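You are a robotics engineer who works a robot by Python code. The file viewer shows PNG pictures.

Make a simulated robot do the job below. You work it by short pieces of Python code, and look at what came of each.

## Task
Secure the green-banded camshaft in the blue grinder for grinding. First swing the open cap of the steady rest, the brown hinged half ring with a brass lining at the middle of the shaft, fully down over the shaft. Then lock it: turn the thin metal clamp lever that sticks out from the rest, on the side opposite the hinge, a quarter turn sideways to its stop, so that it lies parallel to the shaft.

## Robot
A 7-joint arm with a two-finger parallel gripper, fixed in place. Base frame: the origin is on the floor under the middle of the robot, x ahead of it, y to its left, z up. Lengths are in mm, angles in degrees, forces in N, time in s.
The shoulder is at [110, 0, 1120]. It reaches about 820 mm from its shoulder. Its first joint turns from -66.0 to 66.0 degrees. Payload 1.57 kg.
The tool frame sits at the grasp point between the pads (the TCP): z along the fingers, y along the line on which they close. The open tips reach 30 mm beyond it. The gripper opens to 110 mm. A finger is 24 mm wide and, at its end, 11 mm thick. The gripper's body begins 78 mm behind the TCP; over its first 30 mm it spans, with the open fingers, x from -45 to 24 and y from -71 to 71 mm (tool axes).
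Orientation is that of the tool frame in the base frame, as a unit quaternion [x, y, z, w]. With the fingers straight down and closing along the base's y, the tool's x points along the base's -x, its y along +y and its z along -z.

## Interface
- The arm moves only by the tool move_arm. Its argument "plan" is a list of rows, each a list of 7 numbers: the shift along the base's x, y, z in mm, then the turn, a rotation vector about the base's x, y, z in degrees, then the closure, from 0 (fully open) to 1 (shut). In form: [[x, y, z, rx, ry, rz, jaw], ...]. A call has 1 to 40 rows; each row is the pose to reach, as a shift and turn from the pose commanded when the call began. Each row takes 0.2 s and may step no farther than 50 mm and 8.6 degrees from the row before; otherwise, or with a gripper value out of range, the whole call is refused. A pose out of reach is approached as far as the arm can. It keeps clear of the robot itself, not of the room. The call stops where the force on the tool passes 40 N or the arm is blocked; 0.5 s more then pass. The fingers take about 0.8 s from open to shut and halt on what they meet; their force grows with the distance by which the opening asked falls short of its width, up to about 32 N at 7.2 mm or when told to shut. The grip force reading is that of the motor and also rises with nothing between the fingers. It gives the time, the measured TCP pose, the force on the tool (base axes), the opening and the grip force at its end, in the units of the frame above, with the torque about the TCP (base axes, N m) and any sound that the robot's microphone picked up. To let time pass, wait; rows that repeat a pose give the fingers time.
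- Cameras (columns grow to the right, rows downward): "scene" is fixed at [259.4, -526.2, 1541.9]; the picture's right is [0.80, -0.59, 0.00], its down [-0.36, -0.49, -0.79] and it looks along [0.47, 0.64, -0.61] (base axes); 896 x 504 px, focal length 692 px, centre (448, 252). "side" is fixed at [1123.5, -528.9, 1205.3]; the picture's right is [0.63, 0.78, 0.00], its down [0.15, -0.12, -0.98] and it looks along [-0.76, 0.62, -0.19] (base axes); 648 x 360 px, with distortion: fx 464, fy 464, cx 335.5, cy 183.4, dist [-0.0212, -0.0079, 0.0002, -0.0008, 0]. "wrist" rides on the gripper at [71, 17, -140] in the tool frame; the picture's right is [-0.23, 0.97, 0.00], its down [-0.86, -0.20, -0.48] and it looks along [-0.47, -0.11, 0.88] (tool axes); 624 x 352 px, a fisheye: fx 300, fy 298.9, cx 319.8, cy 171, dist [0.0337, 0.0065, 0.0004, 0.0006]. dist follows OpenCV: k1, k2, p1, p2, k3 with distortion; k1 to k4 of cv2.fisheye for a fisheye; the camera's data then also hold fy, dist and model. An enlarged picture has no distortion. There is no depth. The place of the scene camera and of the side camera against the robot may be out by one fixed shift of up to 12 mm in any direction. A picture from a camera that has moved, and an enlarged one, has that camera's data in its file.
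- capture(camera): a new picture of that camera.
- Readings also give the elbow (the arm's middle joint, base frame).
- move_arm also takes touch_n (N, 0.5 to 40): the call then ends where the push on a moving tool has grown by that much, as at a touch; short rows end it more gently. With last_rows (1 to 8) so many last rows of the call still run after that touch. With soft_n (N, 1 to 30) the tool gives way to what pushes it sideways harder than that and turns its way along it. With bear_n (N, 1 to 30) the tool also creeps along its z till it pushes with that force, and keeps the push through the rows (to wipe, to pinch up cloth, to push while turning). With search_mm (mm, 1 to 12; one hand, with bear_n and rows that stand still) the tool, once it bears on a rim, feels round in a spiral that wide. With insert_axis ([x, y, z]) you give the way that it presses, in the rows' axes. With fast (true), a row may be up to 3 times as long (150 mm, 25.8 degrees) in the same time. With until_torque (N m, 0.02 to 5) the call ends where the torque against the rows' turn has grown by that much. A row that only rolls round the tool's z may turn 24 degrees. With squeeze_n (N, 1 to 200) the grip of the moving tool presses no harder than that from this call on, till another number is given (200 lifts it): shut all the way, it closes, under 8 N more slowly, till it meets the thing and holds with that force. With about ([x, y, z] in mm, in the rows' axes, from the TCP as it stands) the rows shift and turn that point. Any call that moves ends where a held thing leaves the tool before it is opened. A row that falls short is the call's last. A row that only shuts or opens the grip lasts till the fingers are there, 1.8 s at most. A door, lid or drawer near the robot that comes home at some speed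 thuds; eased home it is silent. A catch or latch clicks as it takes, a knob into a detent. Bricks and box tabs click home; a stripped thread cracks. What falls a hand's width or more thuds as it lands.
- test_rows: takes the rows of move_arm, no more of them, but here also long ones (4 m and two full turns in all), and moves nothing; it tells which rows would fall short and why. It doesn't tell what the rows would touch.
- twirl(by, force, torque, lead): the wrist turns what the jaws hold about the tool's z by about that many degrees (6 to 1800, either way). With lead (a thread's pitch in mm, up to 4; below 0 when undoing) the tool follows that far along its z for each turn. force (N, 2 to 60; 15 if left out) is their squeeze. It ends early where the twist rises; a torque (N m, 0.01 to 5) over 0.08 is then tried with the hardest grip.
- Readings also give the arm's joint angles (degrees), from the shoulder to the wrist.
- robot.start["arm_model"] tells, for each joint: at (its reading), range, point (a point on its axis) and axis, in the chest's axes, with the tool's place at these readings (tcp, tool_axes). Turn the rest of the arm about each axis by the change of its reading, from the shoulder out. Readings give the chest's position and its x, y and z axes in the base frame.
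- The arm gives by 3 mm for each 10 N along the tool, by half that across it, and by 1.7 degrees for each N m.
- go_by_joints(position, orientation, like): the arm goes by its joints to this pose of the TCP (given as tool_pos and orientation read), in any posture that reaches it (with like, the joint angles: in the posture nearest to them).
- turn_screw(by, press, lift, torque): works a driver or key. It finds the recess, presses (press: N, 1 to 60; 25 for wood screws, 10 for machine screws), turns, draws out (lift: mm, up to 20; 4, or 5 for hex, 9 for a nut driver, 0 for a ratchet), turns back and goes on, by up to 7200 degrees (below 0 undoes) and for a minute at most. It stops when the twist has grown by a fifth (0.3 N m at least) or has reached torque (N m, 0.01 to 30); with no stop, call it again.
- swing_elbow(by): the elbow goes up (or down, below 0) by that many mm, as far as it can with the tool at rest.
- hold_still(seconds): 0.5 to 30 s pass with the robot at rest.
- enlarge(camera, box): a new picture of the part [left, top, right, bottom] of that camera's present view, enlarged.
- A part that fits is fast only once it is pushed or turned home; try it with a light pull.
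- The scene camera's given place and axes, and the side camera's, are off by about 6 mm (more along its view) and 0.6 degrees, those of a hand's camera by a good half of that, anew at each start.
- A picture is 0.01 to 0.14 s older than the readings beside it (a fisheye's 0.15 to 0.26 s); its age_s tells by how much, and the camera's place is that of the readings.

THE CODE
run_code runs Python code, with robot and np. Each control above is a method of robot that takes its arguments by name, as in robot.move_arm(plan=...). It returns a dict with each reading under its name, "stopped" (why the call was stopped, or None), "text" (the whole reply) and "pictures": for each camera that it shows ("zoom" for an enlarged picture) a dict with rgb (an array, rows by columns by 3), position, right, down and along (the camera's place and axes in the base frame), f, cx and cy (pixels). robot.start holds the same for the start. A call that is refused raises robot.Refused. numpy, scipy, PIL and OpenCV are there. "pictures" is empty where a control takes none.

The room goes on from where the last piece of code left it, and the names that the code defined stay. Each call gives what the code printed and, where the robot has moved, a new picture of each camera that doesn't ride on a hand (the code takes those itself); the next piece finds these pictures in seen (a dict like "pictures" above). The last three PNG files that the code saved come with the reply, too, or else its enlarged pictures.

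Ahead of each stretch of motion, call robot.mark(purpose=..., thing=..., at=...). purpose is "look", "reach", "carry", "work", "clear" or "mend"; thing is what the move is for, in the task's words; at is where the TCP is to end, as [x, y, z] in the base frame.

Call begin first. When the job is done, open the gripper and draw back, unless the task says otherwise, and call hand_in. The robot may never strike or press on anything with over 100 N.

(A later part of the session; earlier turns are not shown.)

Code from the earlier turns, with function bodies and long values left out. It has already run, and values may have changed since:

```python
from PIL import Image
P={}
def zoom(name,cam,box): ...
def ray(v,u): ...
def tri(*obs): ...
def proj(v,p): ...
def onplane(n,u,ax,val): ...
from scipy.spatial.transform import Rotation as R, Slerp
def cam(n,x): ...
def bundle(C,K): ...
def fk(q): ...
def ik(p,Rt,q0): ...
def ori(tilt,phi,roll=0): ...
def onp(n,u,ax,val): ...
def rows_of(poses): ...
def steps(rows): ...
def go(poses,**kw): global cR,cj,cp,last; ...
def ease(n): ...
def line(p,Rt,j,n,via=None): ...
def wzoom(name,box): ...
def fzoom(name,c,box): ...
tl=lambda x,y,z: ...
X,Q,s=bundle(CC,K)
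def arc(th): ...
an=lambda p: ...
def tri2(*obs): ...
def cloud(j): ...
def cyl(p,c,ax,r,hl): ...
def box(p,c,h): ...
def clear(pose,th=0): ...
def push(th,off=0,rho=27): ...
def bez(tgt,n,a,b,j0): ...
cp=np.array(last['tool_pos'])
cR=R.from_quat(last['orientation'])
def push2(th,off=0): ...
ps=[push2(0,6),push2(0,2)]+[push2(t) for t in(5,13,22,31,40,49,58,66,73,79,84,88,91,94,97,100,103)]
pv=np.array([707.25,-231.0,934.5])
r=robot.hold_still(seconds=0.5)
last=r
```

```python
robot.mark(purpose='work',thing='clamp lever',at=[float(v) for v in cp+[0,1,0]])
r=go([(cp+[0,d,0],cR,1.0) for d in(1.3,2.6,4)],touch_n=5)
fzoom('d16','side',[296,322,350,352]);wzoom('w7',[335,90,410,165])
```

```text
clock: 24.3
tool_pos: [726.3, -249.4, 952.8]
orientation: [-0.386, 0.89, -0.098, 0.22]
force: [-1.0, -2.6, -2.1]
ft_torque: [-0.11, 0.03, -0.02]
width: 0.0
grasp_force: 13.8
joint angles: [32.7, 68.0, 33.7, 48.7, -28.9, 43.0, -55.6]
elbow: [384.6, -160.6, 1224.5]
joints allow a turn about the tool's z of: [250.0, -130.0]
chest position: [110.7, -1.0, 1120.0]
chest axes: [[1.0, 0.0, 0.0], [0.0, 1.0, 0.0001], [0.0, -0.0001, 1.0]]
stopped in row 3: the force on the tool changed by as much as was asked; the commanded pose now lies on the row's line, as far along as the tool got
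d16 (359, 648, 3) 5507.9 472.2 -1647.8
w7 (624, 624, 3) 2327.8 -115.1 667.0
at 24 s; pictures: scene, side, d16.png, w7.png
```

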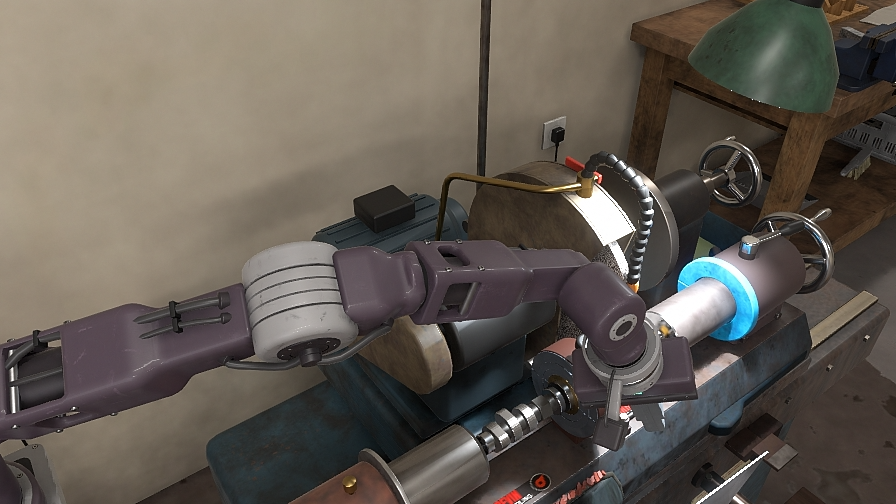

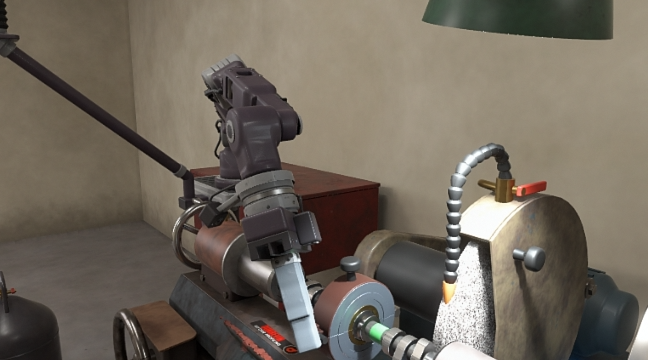

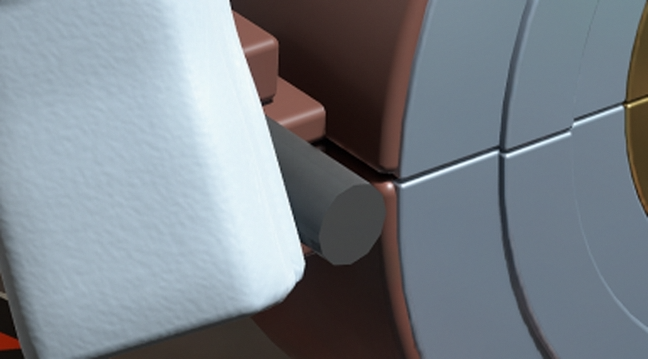

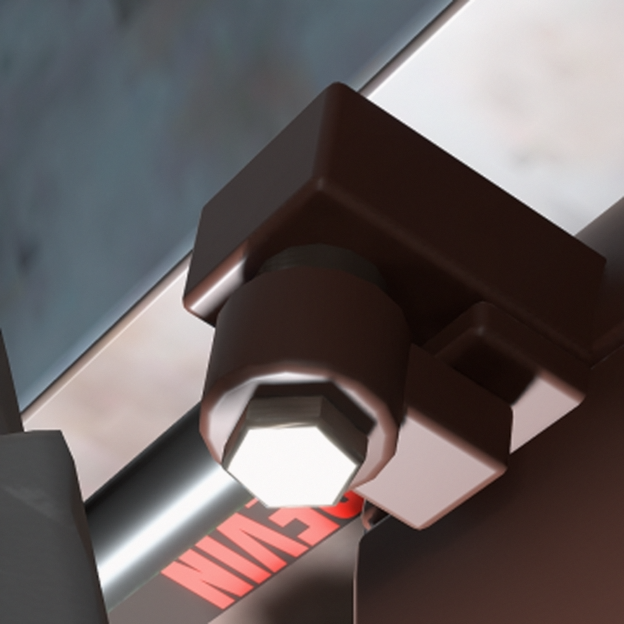

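```python
P0=cp.copy();P1=P0+[-8,-35,18];P3=np.array([620.,-240.,1110.]);P2=np.array([675.,-285.,1070.]);Re=ori(24,0,-15)
sl=Slerp([0,1],R.concatenate([cR,Re]))
ps=[((1-s)**3*P0+3*s*(1-s)**2*P1+3*s*s*(1-s)*P2+s**3*P3,sl(min(s,1)),float(1-np.clip((s-.45)/.4,0,1))) for s in ease(13)]
piv=np.array([707.2,-230.5,934.5]);knc=np.array([707.,-161.,999.])
cl=np.array([clear(p,90) for p in ps]);print(cl)
t=robot.test_rows(plan=rows_of(ps))['text'];print(t)
assert 'every row' in t and cl[2:].min()>6
robot.mark(purpose='clear',thing='clamp lever',at=[float(v) for v in P3])
r=go(ps)
fzoom('d17','side',[268,280,412,360]);fzoom('s17','scene',[510,350,688,450])
w=robot.capture(camera='wrist');Image.fromarray(w['pictures']['wrist']['rgb']).save('w.png')
```

```text
[[ 22.1  25.8  14.3  13.    0.5]
 [ 25.5  29.9  17.2  16.    4.8]
 [ 31.9  35.8  21.9  20.5  10.9]
 [ 43.7  43.4  31.   25.7  21.3]
 [ 62.   53.6  46.   33.5  36.5]
 [ 81.4  66.1  64.8  49.6  55.4]
 [ 71.5  67.7  80.   65.   70.3]
 [ 63.3  72.6 103.6  88.3  93.9]
 [ 66.9  84.2 128.  113.  118.8]
 [ 78.6  98.6 147.8 135.2 141.1]
 [ 90.5 111.1 162.3 150.6 156.6]
 [ 97.9 118.7 171.  160.  166. ]
 [100.5 121.2 173.9 163.1 169.1]]
every row is in reach
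clock: 27.5
tool_pos: [620.3, -237.8, 1107.4]
orientation: [-0.127, 0.969, -0.025, 0.209]
force: [0.6, 0.1, -0.2]
ft_torque: [-0.03, 0.01, -0.02]
width: 109.9
grasp_force: 0.1
joint angles: [39.5, 39.4, 29.2, 69.4, -12.4, 52.0, -29.1]
elbow: [296.3, -137.6, 1366.3]
joints allow a turn about the tool's z of: [230.0, -170.0]
chest position: [110.7, -0.9, 1120.0]
chest axes: [[1.0, 0.0, 0.0], [0.0, 1.0, 0.0], [0.0, 0.0, 1.0]]
d17 (359, 648, 3) 2069.1 303.4 -431.2
s17 (504, 896, 3) 3485.2 -312.1 -493.0
at 27 s; pictures: scene, side, d17.png, s17.png, w.png
```

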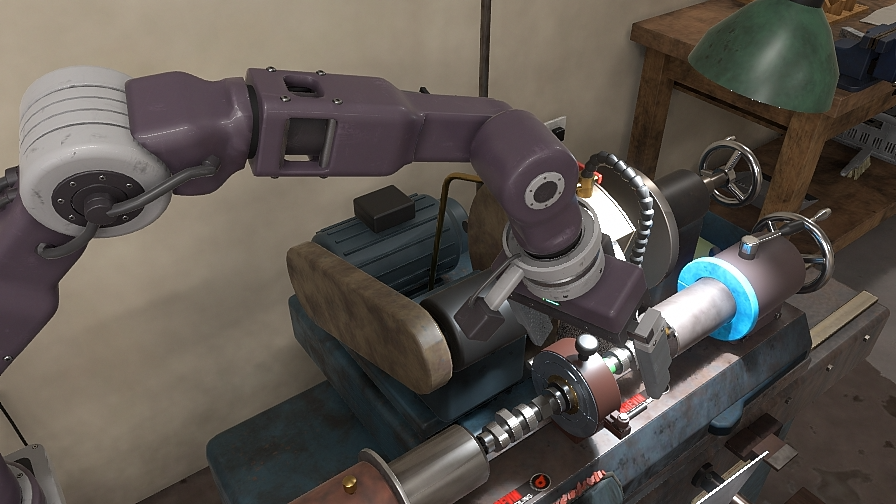

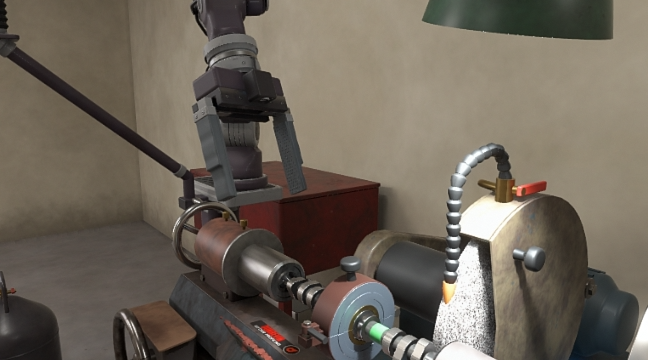

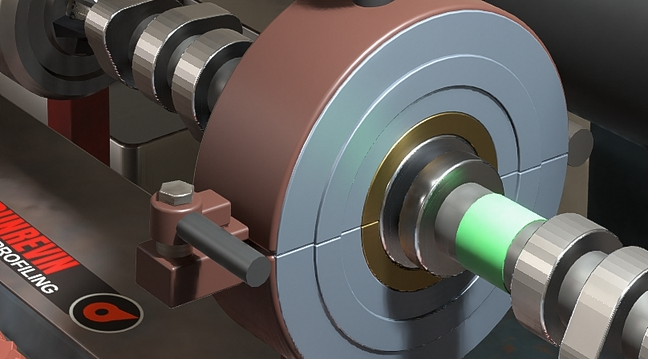

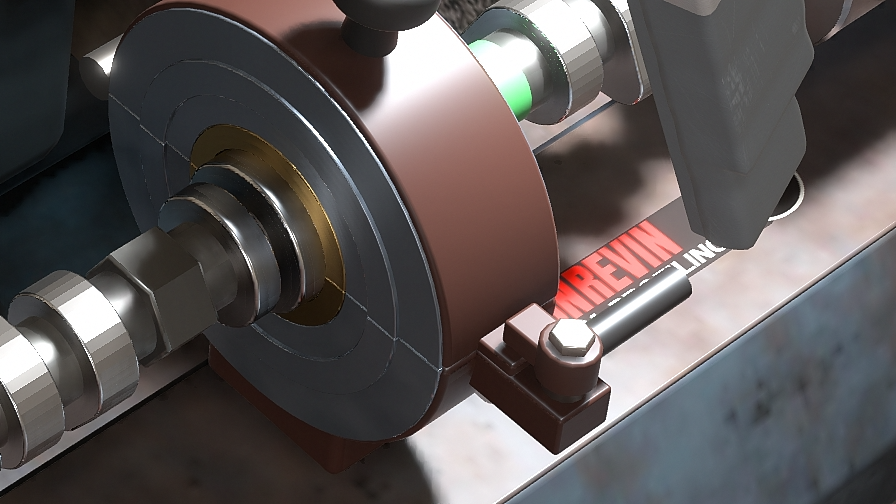

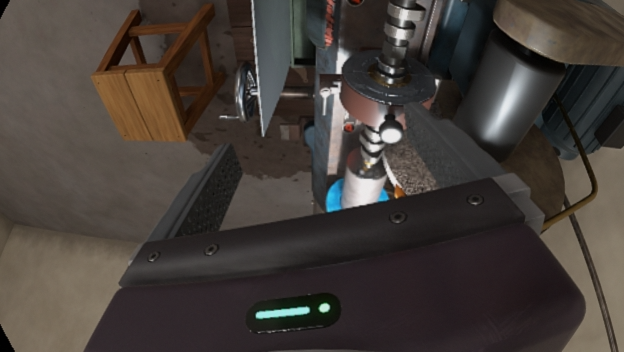

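Request:
hand_in()

```text
Handed in.
```

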